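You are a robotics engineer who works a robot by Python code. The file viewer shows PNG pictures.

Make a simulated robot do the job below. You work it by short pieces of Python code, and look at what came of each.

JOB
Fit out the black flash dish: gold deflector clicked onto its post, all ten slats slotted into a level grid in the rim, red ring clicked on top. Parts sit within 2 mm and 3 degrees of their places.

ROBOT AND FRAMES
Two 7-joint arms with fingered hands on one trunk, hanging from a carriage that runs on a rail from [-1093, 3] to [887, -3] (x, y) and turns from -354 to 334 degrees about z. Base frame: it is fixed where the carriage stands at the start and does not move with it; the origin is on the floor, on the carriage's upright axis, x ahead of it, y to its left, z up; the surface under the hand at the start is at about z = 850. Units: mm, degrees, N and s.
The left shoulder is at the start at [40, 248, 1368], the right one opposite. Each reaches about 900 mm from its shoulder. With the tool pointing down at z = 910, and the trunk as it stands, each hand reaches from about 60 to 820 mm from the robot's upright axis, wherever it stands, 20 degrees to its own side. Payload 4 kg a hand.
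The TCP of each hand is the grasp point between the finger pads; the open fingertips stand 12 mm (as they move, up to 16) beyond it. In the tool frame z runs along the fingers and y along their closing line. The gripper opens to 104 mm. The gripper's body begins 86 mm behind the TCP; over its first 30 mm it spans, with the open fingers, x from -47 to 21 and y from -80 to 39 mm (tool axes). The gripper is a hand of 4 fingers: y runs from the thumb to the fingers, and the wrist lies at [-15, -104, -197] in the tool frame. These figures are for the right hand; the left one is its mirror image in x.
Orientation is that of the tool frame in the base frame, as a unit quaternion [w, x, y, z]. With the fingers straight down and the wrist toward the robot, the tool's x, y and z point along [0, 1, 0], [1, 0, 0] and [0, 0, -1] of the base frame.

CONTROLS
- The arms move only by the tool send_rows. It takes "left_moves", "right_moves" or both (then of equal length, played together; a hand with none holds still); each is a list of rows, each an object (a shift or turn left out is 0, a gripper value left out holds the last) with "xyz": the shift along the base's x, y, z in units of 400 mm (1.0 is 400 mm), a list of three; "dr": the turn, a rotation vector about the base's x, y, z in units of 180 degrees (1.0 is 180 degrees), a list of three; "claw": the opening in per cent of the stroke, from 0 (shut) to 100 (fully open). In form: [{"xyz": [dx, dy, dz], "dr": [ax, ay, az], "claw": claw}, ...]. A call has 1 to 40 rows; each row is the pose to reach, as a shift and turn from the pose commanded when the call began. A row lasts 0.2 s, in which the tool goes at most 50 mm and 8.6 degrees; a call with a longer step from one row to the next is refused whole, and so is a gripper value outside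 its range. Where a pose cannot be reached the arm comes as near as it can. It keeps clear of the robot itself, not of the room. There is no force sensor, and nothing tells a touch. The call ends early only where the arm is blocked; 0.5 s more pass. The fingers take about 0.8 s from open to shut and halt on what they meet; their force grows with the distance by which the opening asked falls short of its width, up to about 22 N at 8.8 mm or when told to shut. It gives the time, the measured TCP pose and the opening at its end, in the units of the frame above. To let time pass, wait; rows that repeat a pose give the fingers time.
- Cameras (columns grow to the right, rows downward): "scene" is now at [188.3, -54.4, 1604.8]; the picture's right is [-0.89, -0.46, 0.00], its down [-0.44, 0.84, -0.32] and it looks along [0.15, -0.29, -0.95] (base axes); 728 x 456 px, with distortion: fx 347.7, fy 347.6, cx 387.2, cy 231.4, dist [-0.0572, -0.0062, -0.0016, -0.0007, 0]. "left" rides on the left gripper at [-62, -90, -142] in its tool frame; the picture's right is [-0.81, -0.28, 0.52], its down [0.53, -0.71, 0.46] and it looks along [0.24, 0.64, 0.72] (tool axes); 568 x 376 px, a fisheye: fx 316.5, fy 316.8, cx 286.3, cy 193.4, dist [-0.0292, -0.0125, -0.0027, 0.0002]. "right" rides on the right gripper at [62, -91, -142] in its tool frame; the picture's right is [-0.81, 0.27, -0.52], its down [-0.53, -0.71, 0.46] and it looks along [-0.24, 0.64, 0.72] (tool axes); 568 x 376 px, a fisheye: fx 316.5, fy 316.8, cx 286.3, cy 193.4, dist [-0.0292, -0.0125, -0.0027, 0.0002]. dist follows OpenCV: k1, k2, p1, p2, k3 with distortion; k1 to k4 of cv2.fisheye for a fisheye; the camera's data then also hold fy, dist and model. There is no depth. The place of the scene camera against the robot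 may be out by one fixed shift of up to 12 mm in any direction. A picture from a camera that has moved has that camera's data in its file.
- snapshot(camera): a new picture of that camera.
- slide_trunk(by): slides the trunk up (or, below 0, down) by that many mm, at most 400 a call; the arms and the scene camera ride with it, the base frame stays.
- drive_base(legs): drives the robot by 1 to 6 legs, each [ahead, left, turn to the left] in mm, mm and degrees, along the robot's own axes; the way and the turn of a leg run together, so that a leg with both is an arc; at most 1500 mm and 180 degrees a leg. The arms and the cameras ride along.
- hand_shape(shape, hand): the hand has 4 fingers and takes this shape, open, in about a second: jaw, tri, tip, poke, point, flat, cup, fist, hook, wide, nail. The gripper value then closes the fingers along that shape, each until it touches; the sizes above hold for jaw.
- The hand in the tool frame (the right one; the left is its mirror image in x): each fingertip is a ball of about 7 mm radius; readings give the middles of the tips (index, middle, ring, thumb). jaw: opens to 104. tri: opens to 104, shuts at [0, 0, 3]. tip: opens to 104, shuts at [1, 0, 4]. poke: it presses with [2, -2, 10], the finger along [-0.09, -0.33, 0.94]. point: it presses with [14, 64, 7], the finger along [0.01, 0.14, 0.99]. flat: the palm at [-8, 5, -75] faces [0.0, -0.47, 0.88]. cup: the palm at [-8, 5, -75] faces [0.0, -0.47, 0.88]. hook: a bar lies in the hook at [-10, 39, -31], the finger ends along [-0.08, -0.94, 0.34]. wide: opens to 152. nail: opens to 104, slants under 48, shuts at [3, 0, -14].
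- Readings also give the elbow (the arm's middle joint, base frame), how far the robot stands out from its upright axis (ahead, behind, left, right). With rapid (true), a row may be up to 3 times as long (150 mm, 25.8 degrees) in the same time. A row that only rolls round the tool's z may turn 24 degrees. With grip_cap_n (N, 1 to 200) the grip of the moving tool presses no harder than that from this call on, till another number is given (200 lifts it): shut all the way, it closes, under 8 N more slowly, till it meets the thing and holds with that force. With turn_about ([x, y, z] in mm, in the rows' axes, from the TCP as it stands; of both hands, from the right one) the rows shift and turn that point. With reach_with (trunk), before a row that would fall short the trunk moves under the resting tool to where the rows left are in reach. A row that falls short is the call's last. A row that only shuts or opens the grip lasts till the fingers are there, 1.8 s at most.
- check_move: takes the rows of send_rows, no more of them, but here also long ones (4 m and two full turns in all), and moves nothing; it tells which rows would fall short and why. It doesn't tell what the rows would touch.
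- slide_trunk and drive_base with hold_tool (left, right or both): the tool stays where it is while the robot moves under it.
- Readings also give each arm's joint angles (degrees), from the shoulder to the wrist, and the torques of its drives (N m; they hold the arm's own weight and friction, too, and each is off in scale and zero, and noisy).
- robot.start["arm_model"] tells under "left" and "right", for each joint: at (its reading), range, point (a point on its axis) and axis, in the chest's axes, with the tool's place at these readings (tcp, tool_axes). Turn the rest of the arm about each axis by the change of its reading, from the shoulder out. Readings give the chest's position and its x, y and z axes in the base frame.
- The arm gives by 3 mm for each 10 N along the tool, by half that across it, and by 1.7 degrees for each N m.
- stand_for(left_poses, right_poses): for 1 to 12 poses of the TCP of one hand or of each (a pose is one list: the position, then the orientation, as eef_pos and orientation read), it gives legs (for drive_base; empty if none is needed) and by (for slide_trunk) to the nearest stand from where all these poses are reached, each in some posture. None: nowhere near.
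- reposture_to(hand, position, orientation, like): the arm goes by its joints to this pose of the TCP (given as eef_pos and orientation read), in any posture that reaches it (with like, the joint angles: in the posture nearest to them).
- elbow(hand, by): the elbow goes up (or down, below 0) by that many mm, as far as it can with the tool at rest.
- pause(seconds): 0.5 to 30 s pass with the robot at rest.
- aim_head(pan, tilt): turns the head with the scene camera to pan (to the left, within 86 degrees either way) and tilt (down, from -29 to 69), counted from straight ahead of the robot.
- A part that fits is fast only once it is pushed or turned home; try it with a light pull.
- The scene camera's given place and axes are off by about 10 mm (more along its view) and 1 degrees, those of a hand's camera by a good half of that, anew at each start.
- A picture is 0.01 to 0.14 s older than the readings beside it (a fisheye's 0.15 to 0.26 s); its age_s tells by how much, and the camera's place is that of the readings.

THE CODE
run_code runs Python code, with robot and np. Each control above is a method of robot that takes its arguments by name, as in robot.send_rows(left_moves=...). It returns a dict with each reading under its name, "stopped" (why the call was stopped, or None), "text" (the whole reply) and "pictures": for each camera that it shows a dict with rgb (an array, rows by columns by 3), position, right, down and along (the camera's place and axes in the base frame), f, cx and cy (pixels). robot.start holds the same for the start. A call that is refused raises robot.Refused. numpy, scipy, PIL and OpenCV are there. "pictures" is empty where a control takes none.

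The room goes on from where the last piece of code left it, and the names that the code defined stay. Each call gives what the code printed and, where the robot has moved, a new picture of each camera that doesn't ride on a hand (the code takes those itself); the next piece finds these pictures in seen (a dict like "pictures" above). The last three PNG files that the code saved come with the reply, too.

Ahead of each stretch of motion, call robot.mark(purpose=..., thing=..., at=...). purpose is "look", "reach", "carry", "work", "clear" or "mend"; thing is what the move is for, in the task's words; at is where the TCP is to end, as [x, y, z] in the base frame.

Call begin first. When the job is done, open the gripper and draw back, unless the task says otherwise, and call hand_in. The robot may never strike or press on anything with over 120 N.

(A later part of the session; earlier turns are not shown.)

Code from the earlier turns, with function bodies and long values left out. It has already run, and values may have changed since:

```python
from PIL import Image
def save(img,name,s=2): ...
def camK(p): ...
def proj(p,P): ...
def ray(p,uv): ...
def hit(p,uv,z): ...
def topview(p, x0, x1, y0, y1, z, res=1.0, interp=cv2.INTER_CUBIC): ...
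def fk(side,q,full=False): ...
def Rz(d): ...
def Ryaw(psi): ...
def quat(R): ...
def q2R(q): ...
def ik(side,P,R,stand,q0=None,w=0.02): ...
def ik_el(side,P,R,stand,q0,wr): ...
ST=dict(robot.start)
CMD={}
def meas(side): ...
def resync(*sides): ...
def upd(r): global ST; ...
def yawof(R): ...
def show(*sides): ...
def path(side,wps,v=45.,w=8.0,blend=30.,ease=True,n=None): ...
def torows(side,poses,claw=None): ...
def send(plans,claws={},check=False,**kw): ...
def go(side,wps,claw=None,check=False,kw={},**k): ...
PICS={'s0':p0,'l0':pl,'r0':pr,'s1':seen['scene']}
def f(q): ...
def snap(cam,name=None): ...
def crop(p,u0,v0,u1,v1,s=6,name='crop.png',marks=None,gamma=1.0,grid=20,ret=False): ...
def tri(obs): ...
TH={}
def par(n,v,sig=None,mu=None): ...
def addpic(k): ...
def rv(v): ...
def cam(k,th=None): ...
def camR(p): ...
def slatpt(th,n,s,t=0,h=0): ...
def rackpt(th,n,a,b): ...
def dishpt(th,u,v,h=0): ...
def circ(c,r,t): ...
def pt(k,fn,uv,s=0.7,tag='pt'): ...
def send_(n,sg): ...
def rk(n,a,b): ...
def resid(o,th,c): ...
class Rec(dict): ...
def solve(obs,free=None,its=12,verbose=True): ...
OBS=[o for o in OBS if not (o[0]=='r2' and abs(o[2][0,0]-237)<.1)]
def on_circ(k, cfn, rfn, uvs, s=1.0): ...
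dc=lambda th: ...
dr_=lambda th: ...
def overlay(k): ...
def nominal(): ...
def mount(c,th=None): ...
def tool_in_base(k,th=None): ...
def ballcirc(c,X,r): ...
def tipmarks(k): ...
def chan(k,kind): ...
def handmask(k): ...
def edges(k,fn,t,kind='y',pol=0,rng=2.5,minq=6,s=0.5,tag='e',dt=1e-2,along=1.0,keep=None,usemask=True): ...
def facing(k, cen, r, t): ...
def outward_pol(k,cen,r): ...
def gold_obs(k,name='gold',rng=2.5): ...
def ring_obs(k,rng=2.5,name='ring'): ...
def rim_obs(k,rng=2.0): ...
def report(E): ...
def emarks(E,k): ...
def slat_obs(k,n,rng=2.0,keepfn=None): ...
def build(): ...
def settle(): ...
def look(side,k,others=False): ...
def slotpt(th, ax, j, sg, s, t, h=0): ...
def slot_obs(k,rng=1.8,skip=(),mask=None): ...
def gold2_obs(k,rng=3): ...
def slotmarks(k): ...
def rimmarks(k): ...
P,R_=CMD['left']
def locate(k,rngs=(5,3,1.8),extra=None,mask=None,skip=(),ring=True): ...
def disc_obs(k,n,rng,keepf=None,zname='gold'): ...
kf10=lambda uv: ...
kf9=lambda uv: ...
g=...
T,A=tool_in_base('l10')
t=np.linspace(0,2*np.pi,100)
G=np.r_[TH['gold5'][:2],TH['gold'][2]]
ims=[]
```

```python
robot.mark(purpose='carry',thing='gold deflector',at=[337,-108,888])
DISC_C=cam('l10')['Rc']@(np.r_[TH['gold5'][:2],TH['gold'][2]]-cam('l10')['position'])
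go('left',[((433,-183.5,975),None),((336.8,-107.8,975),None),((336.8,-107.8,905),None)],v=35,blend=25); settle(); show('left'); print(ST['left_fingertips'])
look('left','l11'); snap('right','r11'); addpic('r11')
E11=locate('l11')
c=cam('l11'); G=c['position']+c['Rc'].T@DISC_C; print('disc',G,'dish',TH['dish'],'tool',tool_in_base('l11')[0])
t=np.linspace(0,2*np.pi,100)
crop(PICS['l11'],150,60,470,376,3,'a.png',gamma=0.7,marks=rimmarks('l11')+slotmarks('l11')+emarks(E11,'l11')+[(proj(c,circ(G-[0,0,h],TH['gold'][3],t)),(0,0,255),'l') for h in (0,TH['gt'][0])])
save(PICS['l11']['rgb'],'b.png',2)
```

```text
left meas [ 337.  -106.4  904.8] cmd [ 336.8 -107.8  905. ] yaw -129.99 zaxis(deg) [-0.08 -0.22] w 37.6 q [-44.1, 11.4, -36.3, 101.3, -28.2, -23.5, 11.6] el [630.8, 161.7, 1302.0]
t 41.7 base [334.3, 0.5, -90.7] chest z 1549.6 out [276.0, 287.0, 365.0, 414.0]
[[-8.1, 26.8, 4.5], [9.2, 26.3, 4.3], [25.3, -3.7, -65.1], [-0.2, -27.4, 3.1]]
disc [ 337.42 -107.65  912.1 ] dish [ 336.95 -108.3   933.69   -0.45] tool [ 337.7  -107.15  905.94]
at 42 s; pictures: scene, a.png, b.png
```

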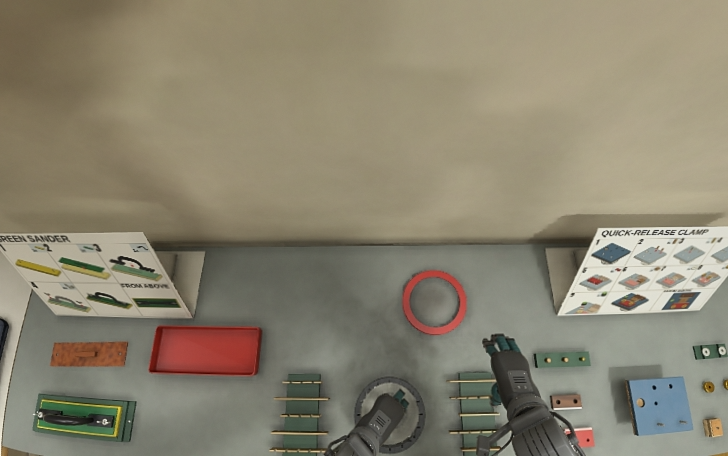

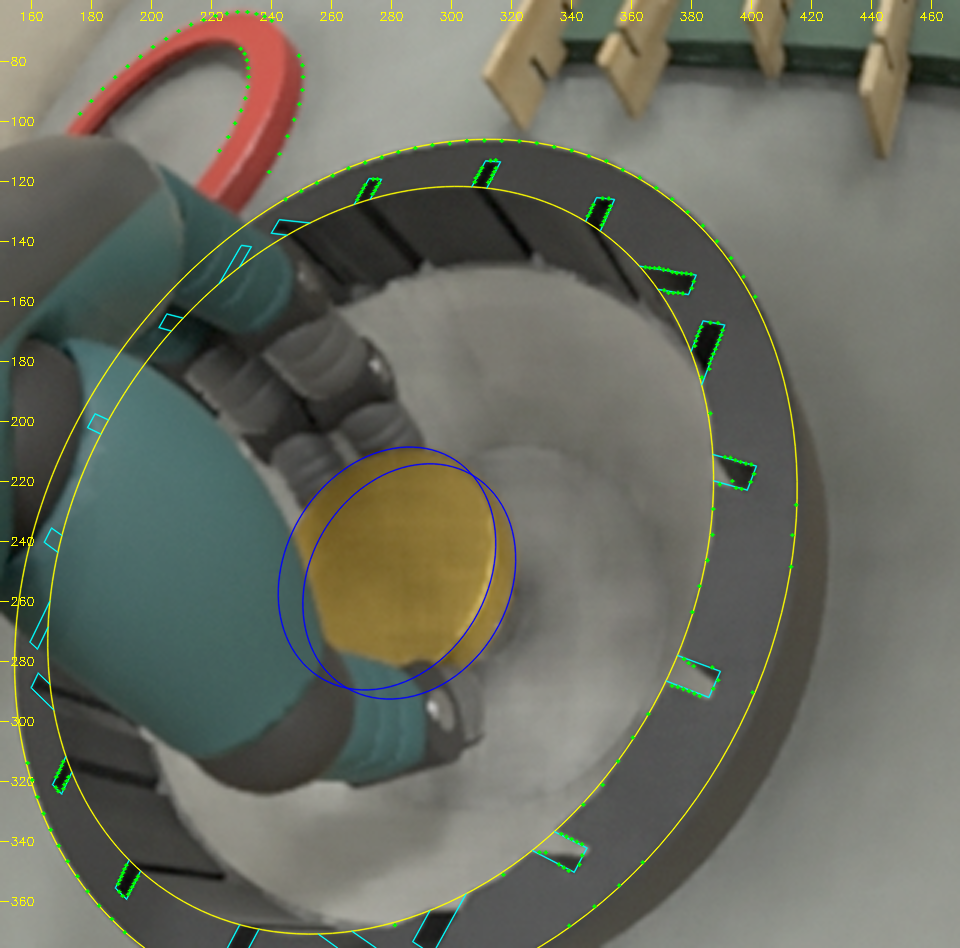

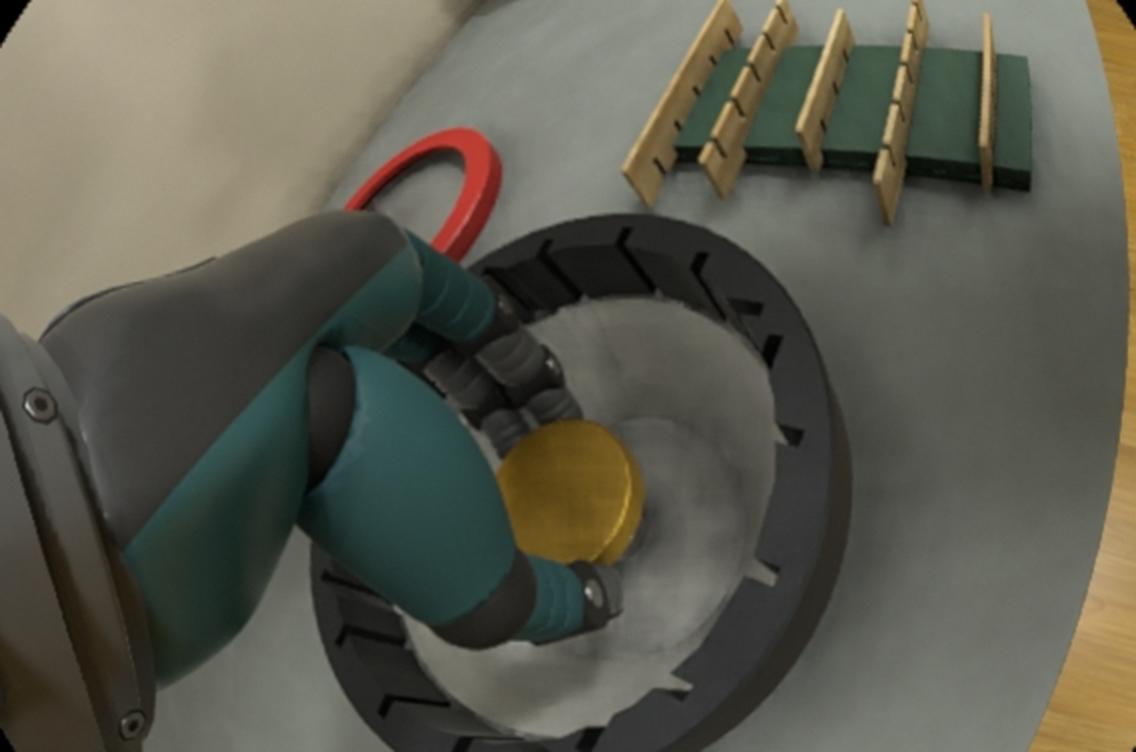

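```python
def Bobs(k,ns,rng=2): return [o for n in ns for o in slat_obs(k,n,rng)]
for n,sg,u,v in [('B1',1,313,84),('B1',-1,361.5,0.5),('B2',1,351,80),('B3',1,399.5,64.5),('B3',-1,420.5,5.5),('B4',1,439,90),('B5',1,492.5,77),('B5',-1,493.5,7.5)]: pt('l11',send_(n,sg),(u,v),1.5,tag='rough')
TH['B5'][:]=[121,-21,-.3,96]; TH['B4'][:]=[121,-59,-.3,146]; TH['B3'][:]=[121,-97,-.3,96]
solve([o for o in OBS if o[0]=='l11'],free=['B1','B2','B3','B4','B5'])
crop(PICS['l11'],300,0,530,120,6,'a.png',gamma=0.8,marks=overlay('l11'),grid=10)
G=np.r_[G,23.5]; par('gold6',G,[5,5,.3,.05])
for rng in (3,2):
    g=disc_obs('l11','gold6',rng,kf10,'gold6'); solve(g,free=['gold6'],verbose=rng==2)
report(g)
```

```text
B1 [ 124.34 -171.17   -0.19  140.4 ] +- [1.98 1.5  0.78 3.53]
B2 [ 121.77 -134.57   -0.01  135.89] +- [4.68 1.94 0.99 8.97]
B3 [123.54 -95.98  -0.2   94.18] +- [1.73 1.08 0.81 3.26]
B4 [122.71 -58.46  -0.01 146.36] +- [4.62 1.69 0.99 8.96]
B5 [126.81 -19.6    0.01  99.7 ] +- [1.62 0.94 0.75 3.14]
gold6 [ 337.73 -107.54  912.08   23.5 ] +- [0.13 0.24 0.29 0.05]
l11 gt 19 mean 0.01 sd 0.15 | l11 gb 13 mean 0.01 sd 0.19 |
at 42 s; pictures: a.png
```

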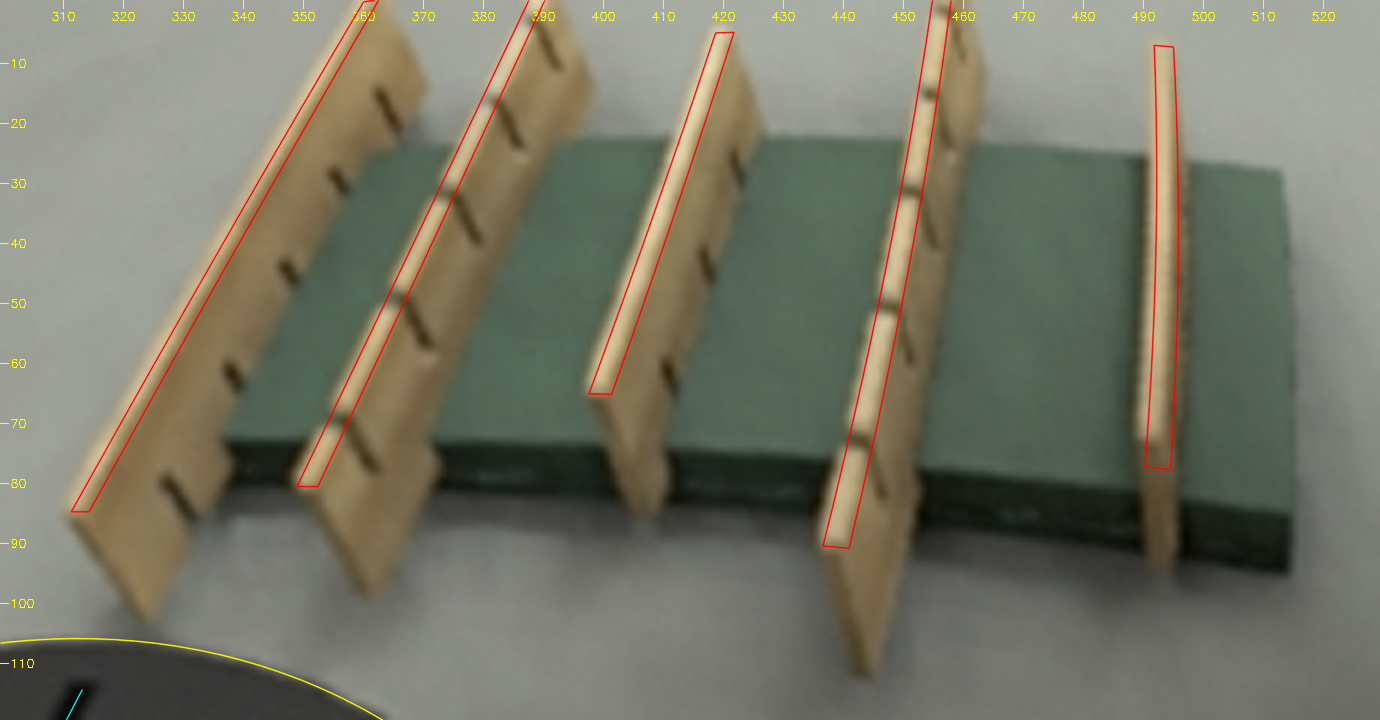

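```python
P,R_=CMD['left']
go('left',[(P+[-.75,-.75,-5],None),(P+[-.75,-.75,-16],None)],v=5,blend=2); settle(); show('left')
def disc_state(k):
    look('left',k); Ek=locate(k,(4,2,1.5)); c=cam(k); G=c['position']+c['Rc'].T@DISC_C
    par('gd',np.r_[G,23.5],[5,5,5,.05])
    for rng in (4,2):
        g=disc_obs(k,'gd',rng,kf10,'gd'); solve(g,free=['gd'],verbose=False)
    print('disc if rigid',G,'fit',TH['gd'][:3],'tool',tool_in_base(k)[0],'cmd',CMD['left'][0]); report(g)
    t=np.linspace(0,2*np.pi,100)
    crop(PICS[k],220,160,350,340,5,'a.png',gamma=0.7,marks=emarks(g,k)+[(proj(c,circ(G-[0,0,h],TH['gold'][3],t)),(0,0,255),'l') for h in (0,TH['gt'][0])])
disc_state('l12')
```

```text
left meas [ 335.2 -108.2  889. ] cmd [ 336.05 -108.55  889.  ] yaw -129.99 zaxis(deg) [-0.08 -0.22] w 37.2 q [-42.9, 10.1, -35.7, 97.7, -28.7, -21.5, 12.0] el [624.3, 155.5, 1296.1]
t 43.5 base [334.3, 0.5, -90.7] chest z 1549.6 out [276.0, 287.0, 359.0, 414.0]
disc if rigid [ 336.33 -108.2   896.87] fit [ 337.14 -108.04  897.15] tool [ 336.6  -107.7   890.71] cmd [ 336.05 -108.55  889.  ]
l12 gt 18 mean -0.00 sd 0.13 | l12 gb 13 mean -0.00 sd 0.10 |
at 43 s; pictures: scene, a.png
```

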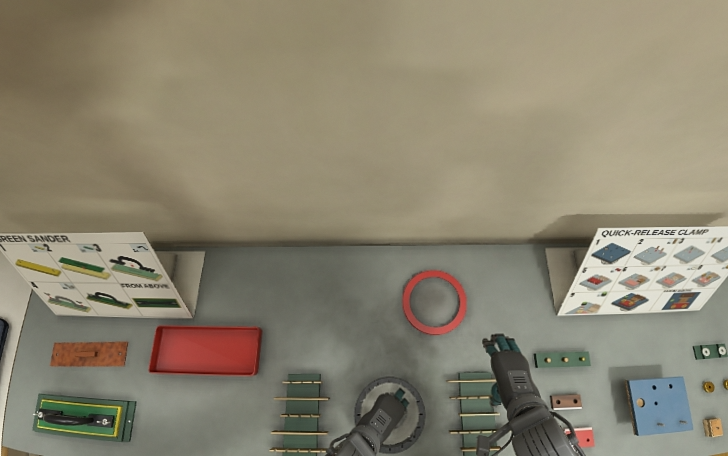

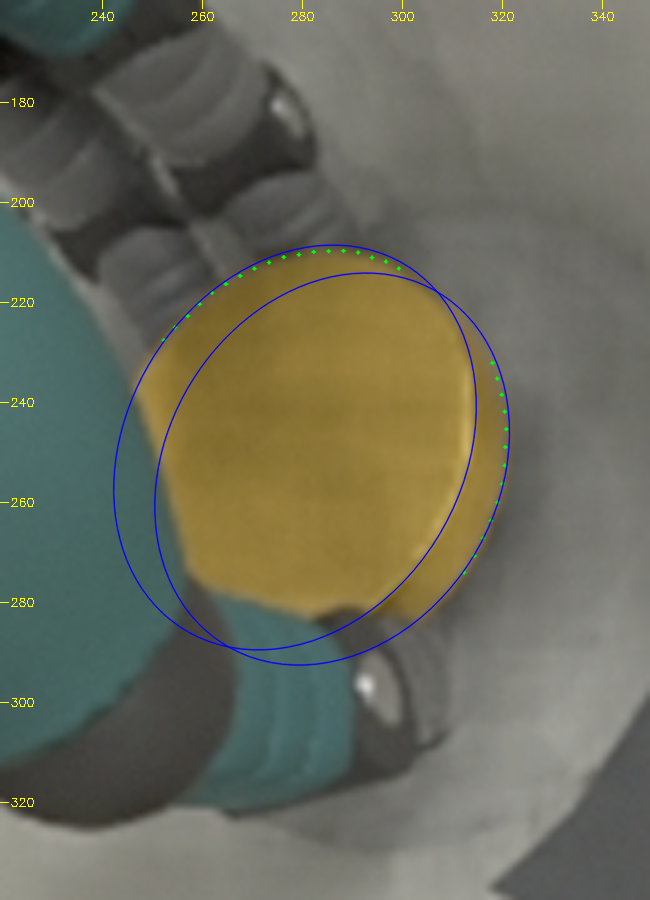

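```python
robot.mark(purpose='work',thing='gold deflector',at=[337,-108,886])
P,R_=CMD['left']
go('left',[(P+[0,0,-6.5],None)],v=2.5); settle(); show('left'); print(ST['left_fingertips'],ST['left_joint torques'])
disc_state('l13')
```

```text
left meas [ 338.4 -105.4  879.2] cmd [ 336.05 -108.55  882.5 ] yaw -130.13 zaxis(deg) [0.15 0.07] w 35.2 q [-42.2, 9.6, -35.4, 95.8, -28.9, -20.7, 12.1] el [624.6, 151.8, 1292.8]
t 45.1 base [334.4, 0.5, -90.7] chest z 1549.3 out [275.0, 288.0, 356.0, 414.0]
[[-8.6, 24.0, 4.1], [7.5, 22.2, 3.9], [25.3, -3.7, -65.1], [1.3, -24.6, 2.5]] [-2.7, -3.07, -3.26, 7.65, -0.05, 1.6, 0.05]
disc if rigid [ 337.18 -107.56  890.86] fit [ 337.05 -107.81  895.88] tool [ 337.47 -107.05  884.7 ] cmd [ 336.05 -108.55  882.5 ]
l13 gt 17 mean -0.01 sd 0.09 | l13 gb 13 mean -0.02 sd 0.13 |
at 45 s; pictures: scene, a.png
```

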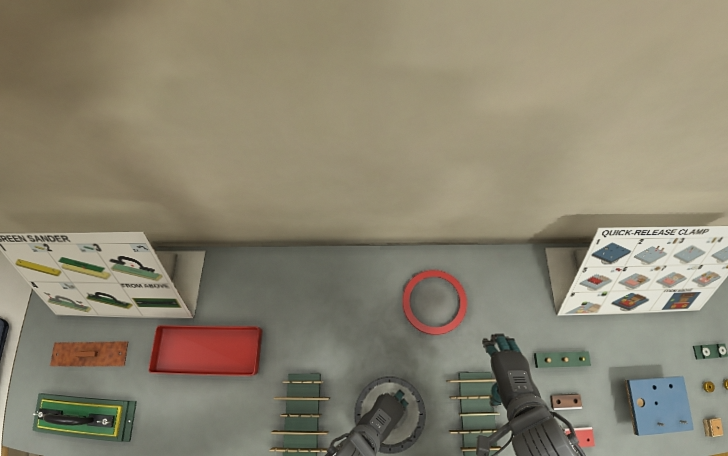

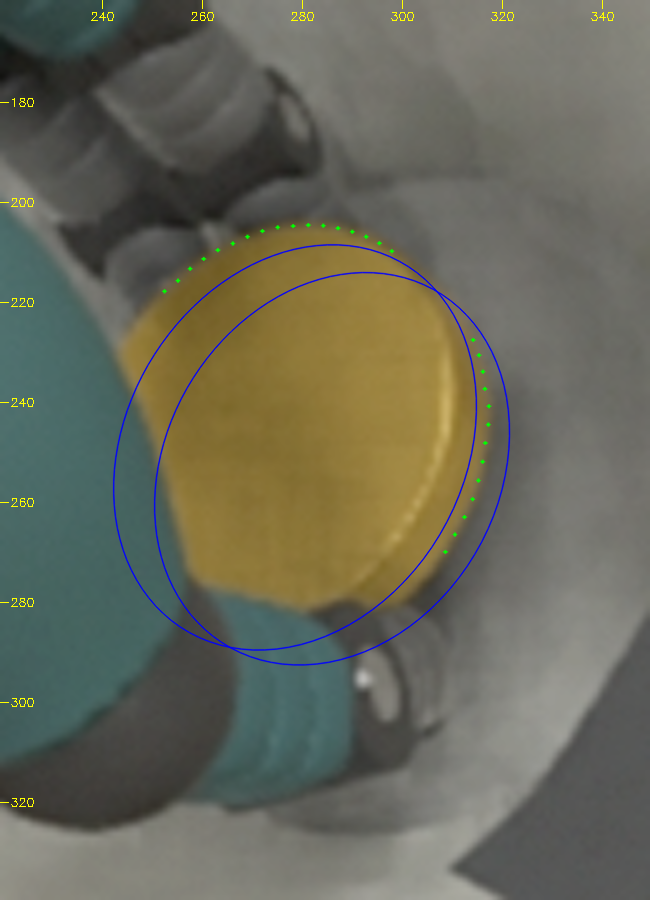

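```python
P,R_=CMD['left']
go('left',[(P+[.5,.5,5.0],None)],v=2.5); settle(); show('left'); print(ST['left_fingertips'],ST['left_joint torques'])
disc_state('l14')
```

```text
left meas [ 337.8 -107.   887.2] cmd [ 336.55 -108.05  887.5 ] yaw -129.99 zaxis(deg) [0.15 0.07] w 15.3 q [-42.8, 10.1, -35.6, 97.2, -28.7, -21.2, 12.0] el [625.7, 157.1, 1298.5]
t 47.3 base [334.4, 0.5, -90.7] chest z 1549.6 out [275.0, 288.0, 359.0, 414.0]
[[-8.0, 7.5, 1.6], [9.0, 5.8, -1.5], [24.5, -4.6, -65.2], [-1.9, -3.5, -1.4]] [-2.69, -2.98, -2.58, 7.46, -0.13, 1.41, 0.02]
Traceback (most recent call last):
  File "code37", line 4, in <module>
    disc_state('l14')
    ~~~~~~~~~~^^^^^^^
  File "code35", line 8, in disc_state
    g=disc_obs(k,'gd',rng,kf10,'gd'); solve(g,free=['gd'],verbose=False)
                                      ~~~~~^^^^^^^^^^^^^^^^^^^^^^^^^^^^^
  File "code17", line 78, in solve
    if np.abs(dx).max()<3e-3: break
       ~~~~~~~~~~~~~~^^
ValueError: zero-size array to reduction operation maximum which has no identity
at 47 s; pictures: scene
```

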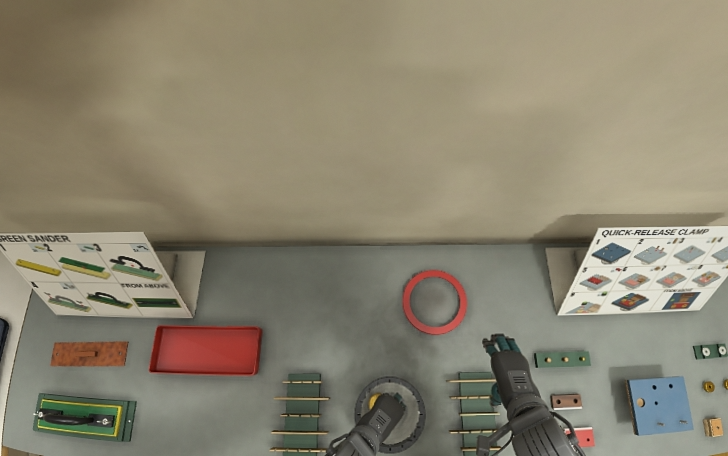

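```python
save(PICS['l14']['rgb'],'a.png',2)
snap('scene','s14'); crop(PICS['s14'],345,370,435,456,10,'b.png')
snap('right','r14'); crop(PICS['r14'],0,150,100,376,4,'c.png')
```

```text
at 47 s; pictures: a.png, b.png, c.png
```

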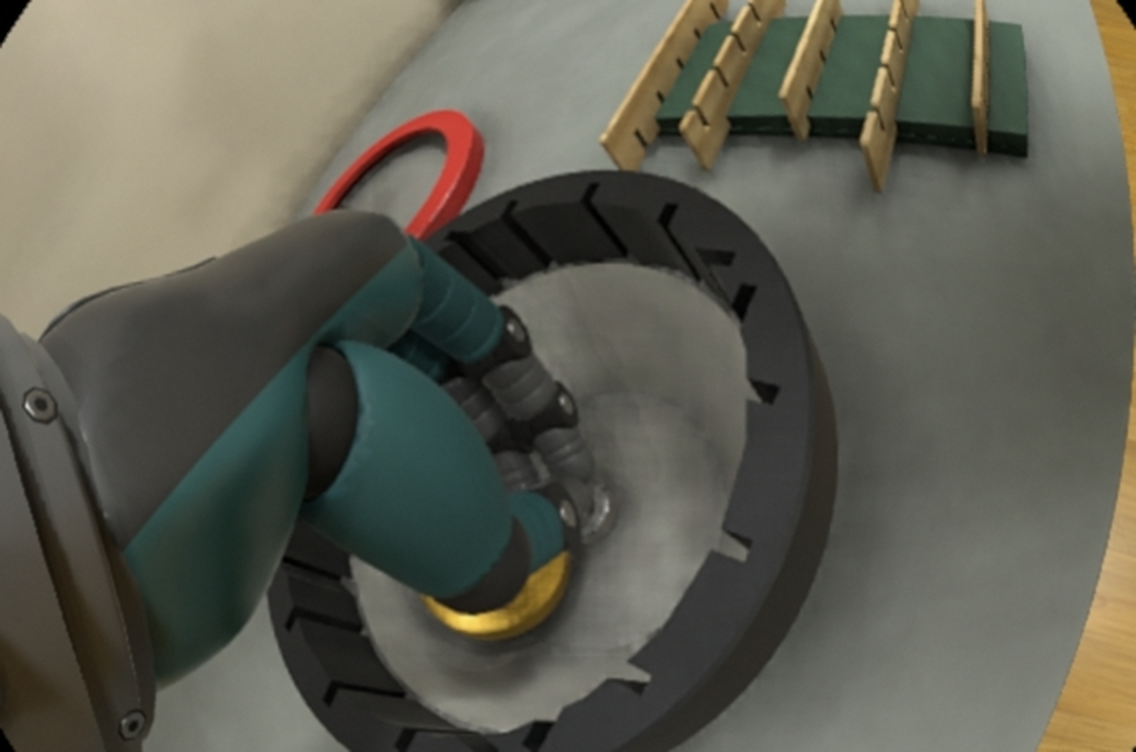

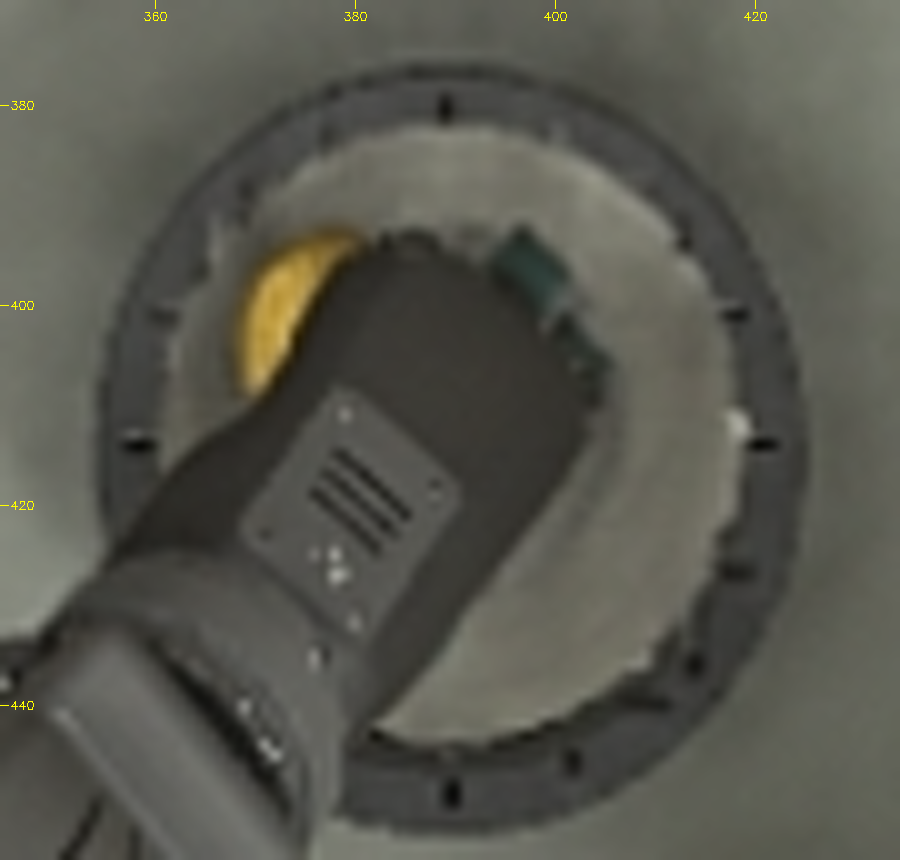

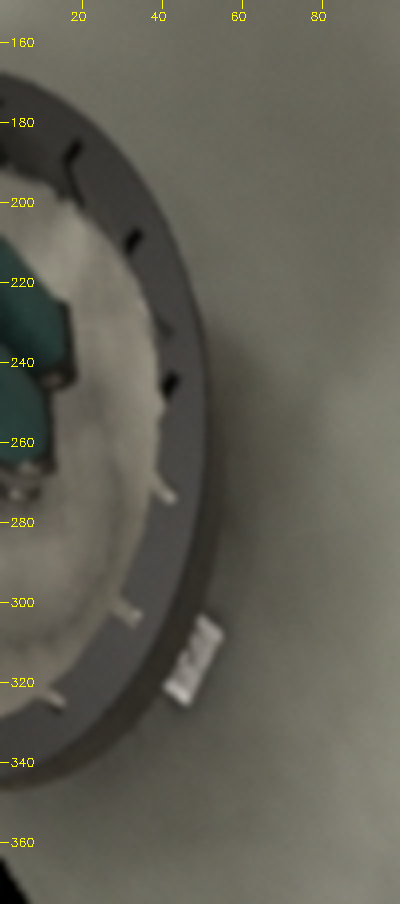

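```python
robot.mark(purpose='mend',thing='gold deflector',at=[362,-124,945])
P,R_=CMD['left']
pp=path('left',[(P+[0,0,28],None),((361,-124,945),None)],v=18,blend=12); n=len(pp)
send({'left':pp},{'left':[8,8]+[58]*(n-2)}); settle(); show('left')
look('left','l15'); locate('l15')
snap('scene','s15')
crop(PICS['l15'],180,150,420,376,5,'a.png',gamma=0.8)
crop(PICS['s15'],345,370,435,456,10,'b.png')
```

```text
left meas [ 361.5 -124.2  946. ] cmd [ 361. -124.  945.] yaw -129.99 zaxis(deg) [-0.04 -0.11] w 59.4 q [-45.1, 18.1, -36.6, 111.7, -22.2, -29.5, 10.0] el [669.5, 158.2, 1313.2]
t 49.3 base [334.3, 0.5, -90.7] chest z 1549.6 out [276.0, 287.0, 405.0, 414.0]
at 49 s; pictures: scene, a.png, b.png
```

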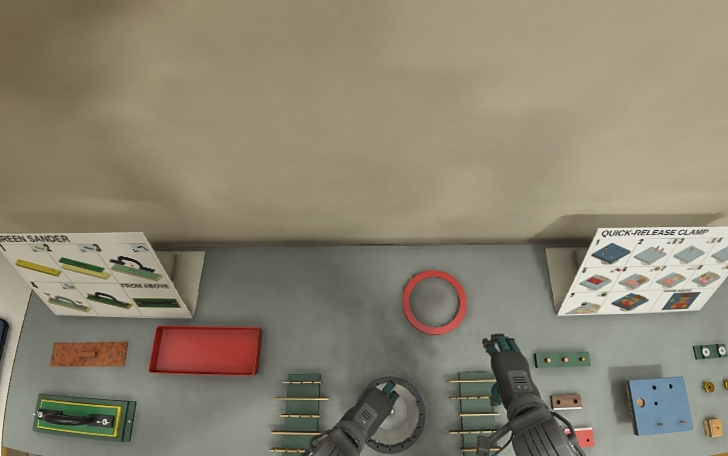

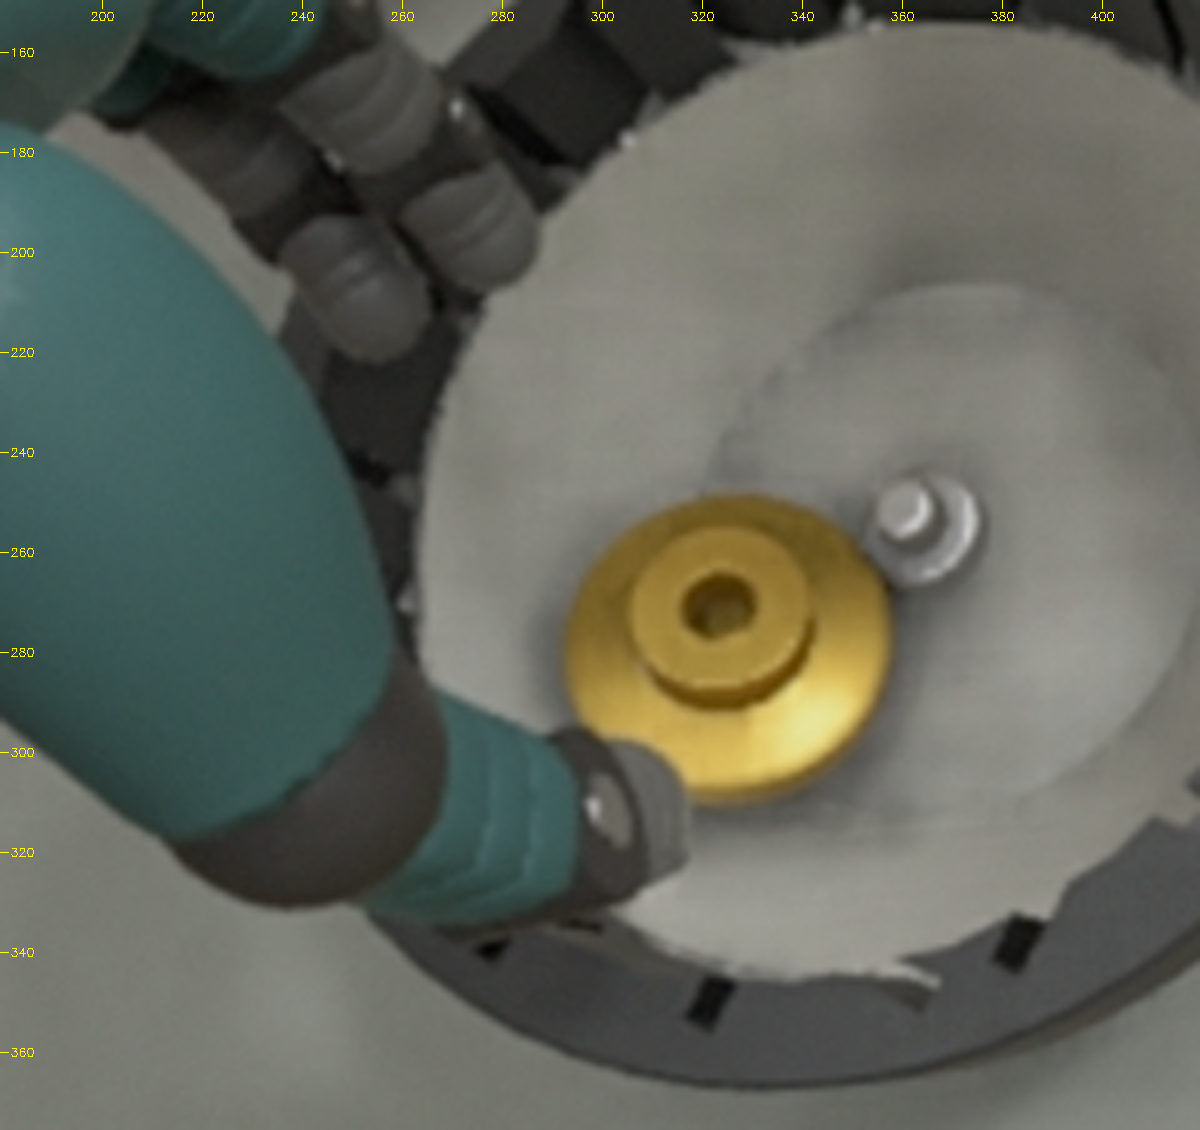

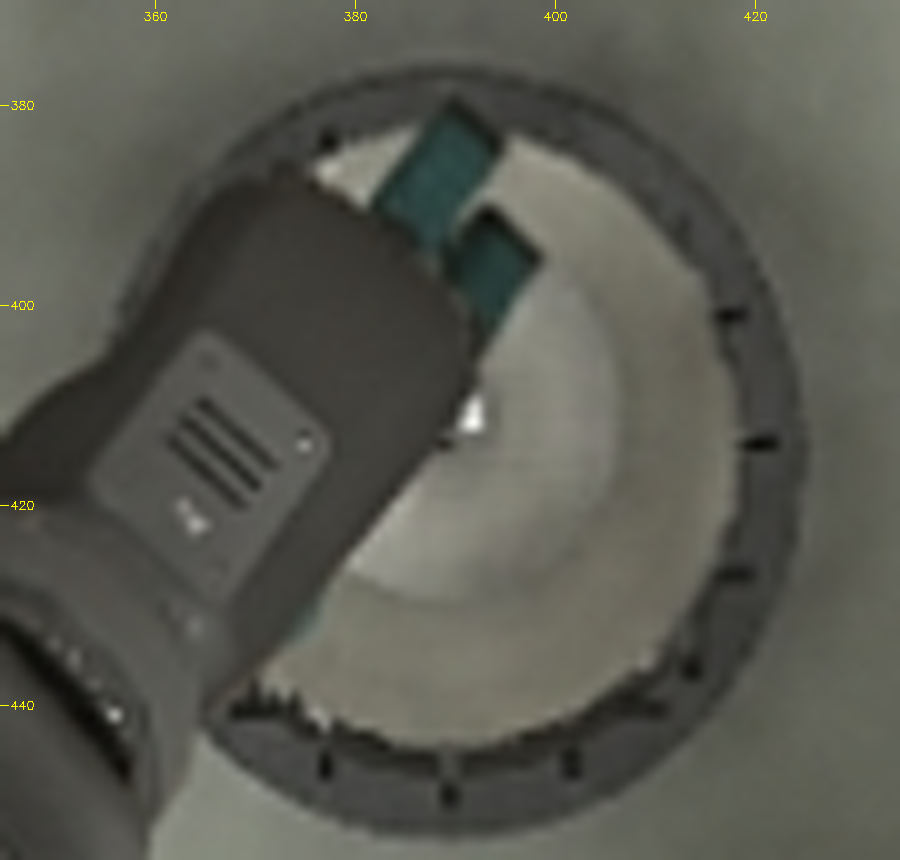

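```python
crop(PICS['l15'],285,238,385,320,12,'a.png',gamma=0.8,grid=10)
crop(PICS['l14'],200,260,310,330,10,'b.png',gamma=0.8,grid=10)
c=cam('l15'); print(c['position'],TH['d_l15'])
t=np.linspace(0,2*np.pi,100)
crop(PICS['l15'],250,140,460,376,5,'c.png',gamma=0.7,marks=[(proj(c,circ(np.r_[TH['dish'][:2],z],r,t)),col,'l') for z,r,col in ((886,4,(255,0,0)),(877.5,9,(0,0,255)),(871,9,(0,0,255)),(871,42,(0,255,255)),(908,67.6,(0,255,255)))]+rimmarks('l15')+slotmarks('l15'))
```

```text
[ 373.08  -16.5  1087.38] [ 0.66  1.01  0.06 -0.06 -0.11 -0.01]
at 49 s; pictures: a.png, b.png, c.png
```

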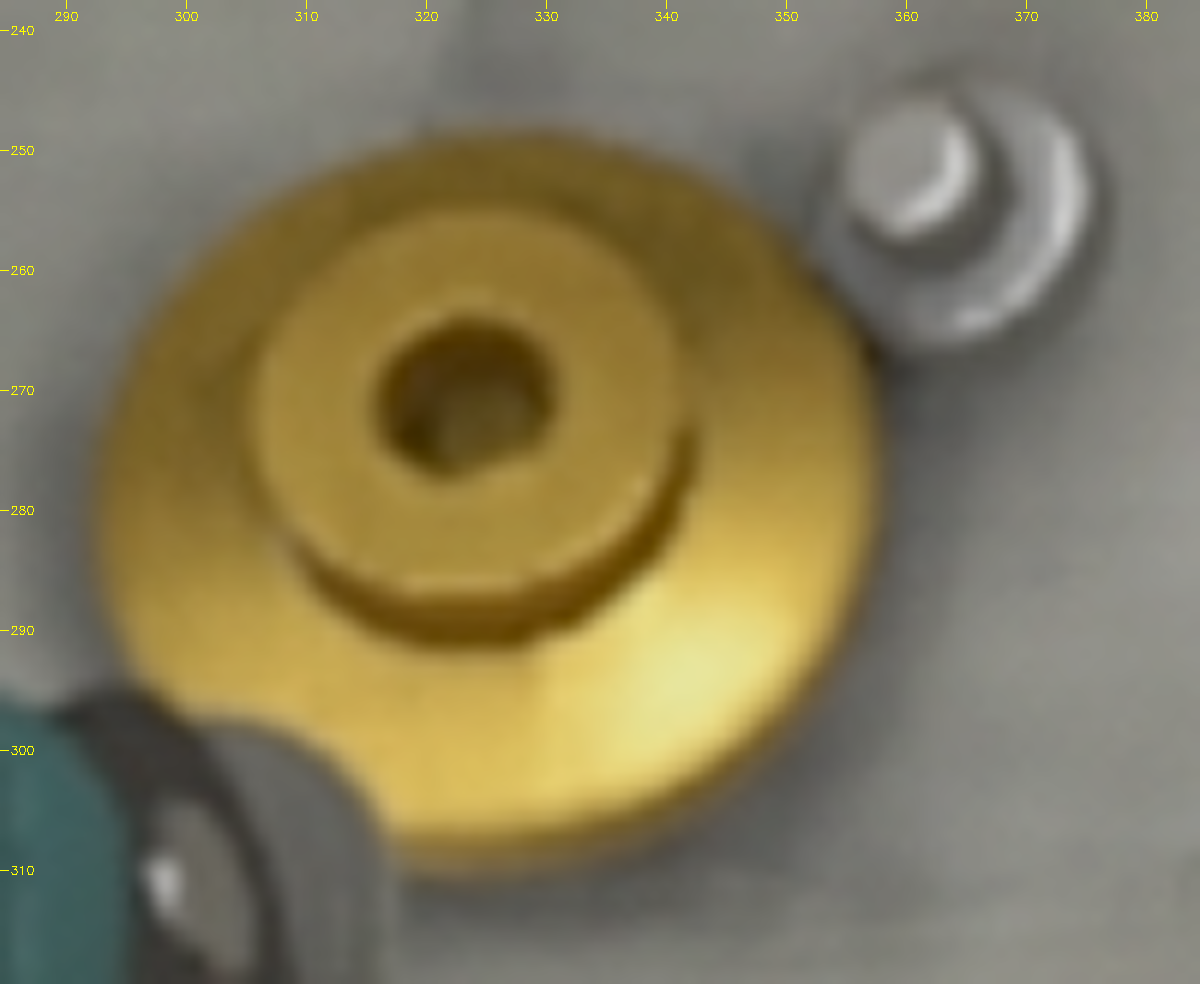

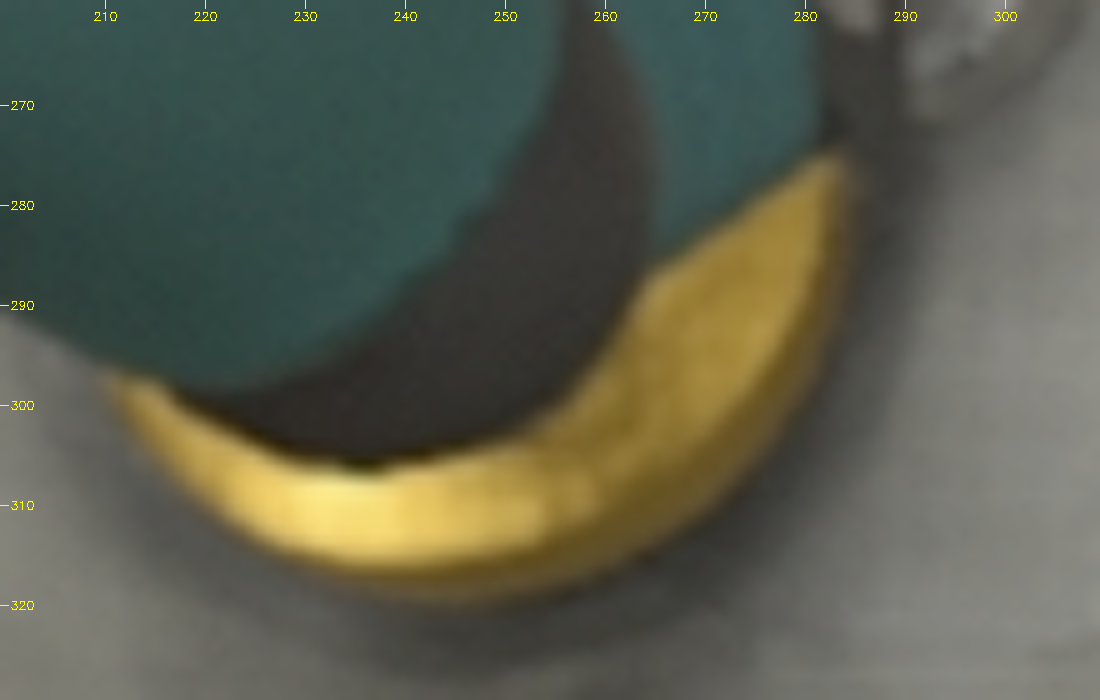

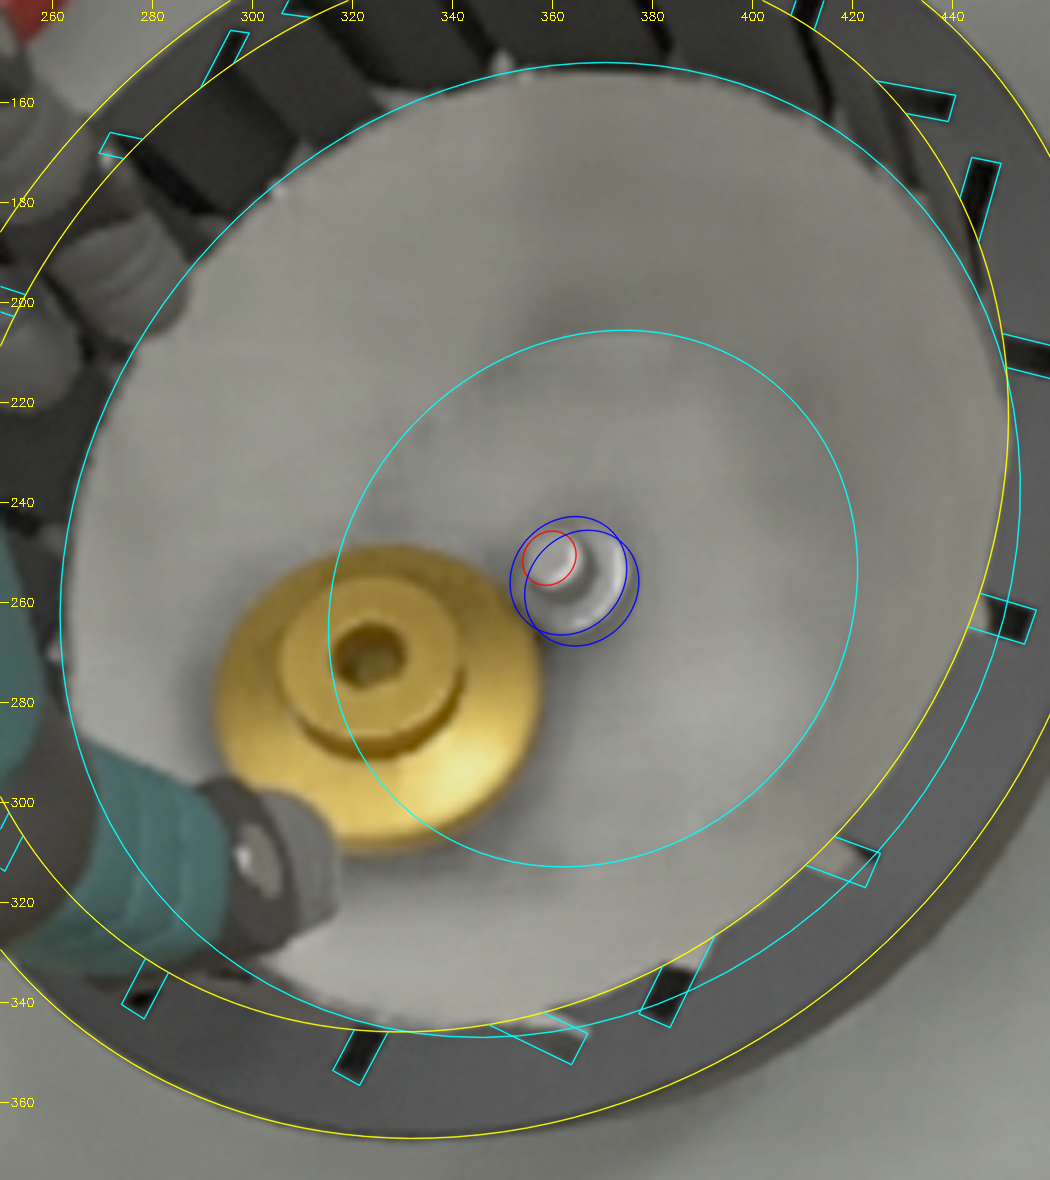

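```python
def basis(n):
    n=n/np.linalg.norm(n); a=np.cross([0.3,1,0.1],n); a/=np.linalg.norm(a); return a,np.cross(n,a),n
def dframe(th,name):
    v=th[name]; Rm=rv([v[3],v[4],0])@th[name+'_B'].reshape(3,3); return v[:3],Rm
def dcirc(th,name,r,h,t):
    C,Rm=dframe(th,name); return C+np.stack([r*np.cos(t),r*np.sin(t),-h+0*t],-1)@Rm.T   # h: depth below hub face
par('dshape',[12.5,5.1,8,8],[1,1,3,3])  # hub R, socket R, hub height, depth of disc underside edge
def defl_circles(th): 
    Rh,Rs,h1,h2=th['dshape']; return dict(sock=(Rs,0),hub=(Rh,0),hubb=(Rh,h1),du=(th['gold'][3],h2),dt=(th['gold'][3],h2+th['gt'][0]))
def dpts(k,name,key,uvs,s=0.6):
    out=[]; t=np.linspace(0,2*np.pi,720,endpoint=False); r,h=defl_circles(TH)[key]; pr=proj(cam(k),dcirc(TH,name,r,h,t))
    uvs=np.array(uvs,float); i=np.argmin(((pr[None]-uvs[:,None])**2).sum(2),1); tg=pr[(i+1)%720]-pr[i-1]; tg/=np.linalg.norm(tg,axis=1)[:,None]; tt=t[i]
    return [(k,lambda th:dcirc(th,name,*defl_circles(th)[key],tt),uvs,np.c_[-tg[:,1],tg[:,0]],s,key)]
def dmarks(k,name):
    t=np.linspace(0,2*np.pi,100); return [(proj(cam(k),dcirc(TH,name,r,h,t)),(0,0,255) if key[0]=='d' else (255,0,0),'l') for key,(r,h) in defl_circles(TH).items()]
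C0=hit(cam('l15'),(323.3,270.5),894)[0]; print(C0)
par('D1',np.r_[C0,-8,-15],[20,20,20,30,30]); par('D1_B',np.eye(3).ravel())
man=[('l15','sock',[(316,271),(324,264),(330.8,270),(322,277.3),(318,275.5),(329,266)]),('l15','hub',[(306,272),(312,259.5),(325,254.6),(337,260),(341,271),(334,284),(323,287),(312,284.5)]),
('l15','hubb',[(313,288.5),(323,291.8),(333,289.3),(340,282.5)]),('l15','du',[(292.5,280),(297,265),(308,254),(325,248.2),(340,250.5),(350,257.5),(322,307),(335,305.5),(345,299.5)]),('l15','dt',[(323,310.8),(336,308.7),(347,301.5),(355,291),(358,280)]),
('l14','du',[(216,305),(225,313),(240,316.3),(255,314),(270,305.5),(279,294),(282,282)]),('l14','dt',[(244,320.3),(258,317.5),(271,309.5),(281,297.5)])]
for it in range(4):
    g=[o for k,key,uv in man for o in dpts(k,'D1',key,uv)]; solve(g,free=['D1','dshape'],verbose=it==3)
report(g); C,Rm=dframe(TH,'D1'); n1=Rm[:,2]; print(C,n1,np.degrees(np.arccos(n1[2])),'radial dir',(C-TH['dish'][:3])[:2])
t=np.linspace(0,2*np.pi,360); X=dcirc(TH,'D1',23.5,TH['dshape'][3]+8,t); rr=np.hypot(*(X-TH['dish'][:3]).T[:2]); print('low',X[X[:,2].argmin()],'rmin',rr.min(),'rmax',rr.max(),X[rr.argmax()])
crop(PICS['l15'],285,238,385,320,10,'a.png',gamma=0.8,grid=10,marks=dmarks('l15','D1'))
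crop(PICS['l14'],200,240,310,330,8,'b.png',gamma=0.8,grid=10,marks=dmarks('l14','D1'))
```

```text
[ 359.57 -123.95  894.  ]
D1 [ 359.83 -122.78  895.74  -13.74  -15.38] +- [0.13 0.4  0.75 0.89 0.95]
dshape [12.3   5.1   9.17 11.56] +- [0.17 0.18 1.05 0.67]
l15 sock 6 mean 0.00 sd 0.11 | l15 hub 8 mean 0.03 sd 0.27 | l15 hubb 4 mean -0.06 sd 0.15 | l15 du 9 mean 0.26 sd 0.43 | l15 dt 5 mean 0.24 sd 0.43 | l14 du 7 mean -0.53 sd 0.37 | l14 dt 4 mean -0.07 sd 0.50 | 
[ 359.83 -122.78  895.74] [-0.26  0.23  0.94] 20.625147797503416 radial dir [ 22.88 -14.48]
low [ 348.52 -112.77  869.15] rmin 11.870523400759074 rmax 55.911649045676846 [ 383.55 -139.21  885.61]
at 49 s; pictures: a.png, b.png
```

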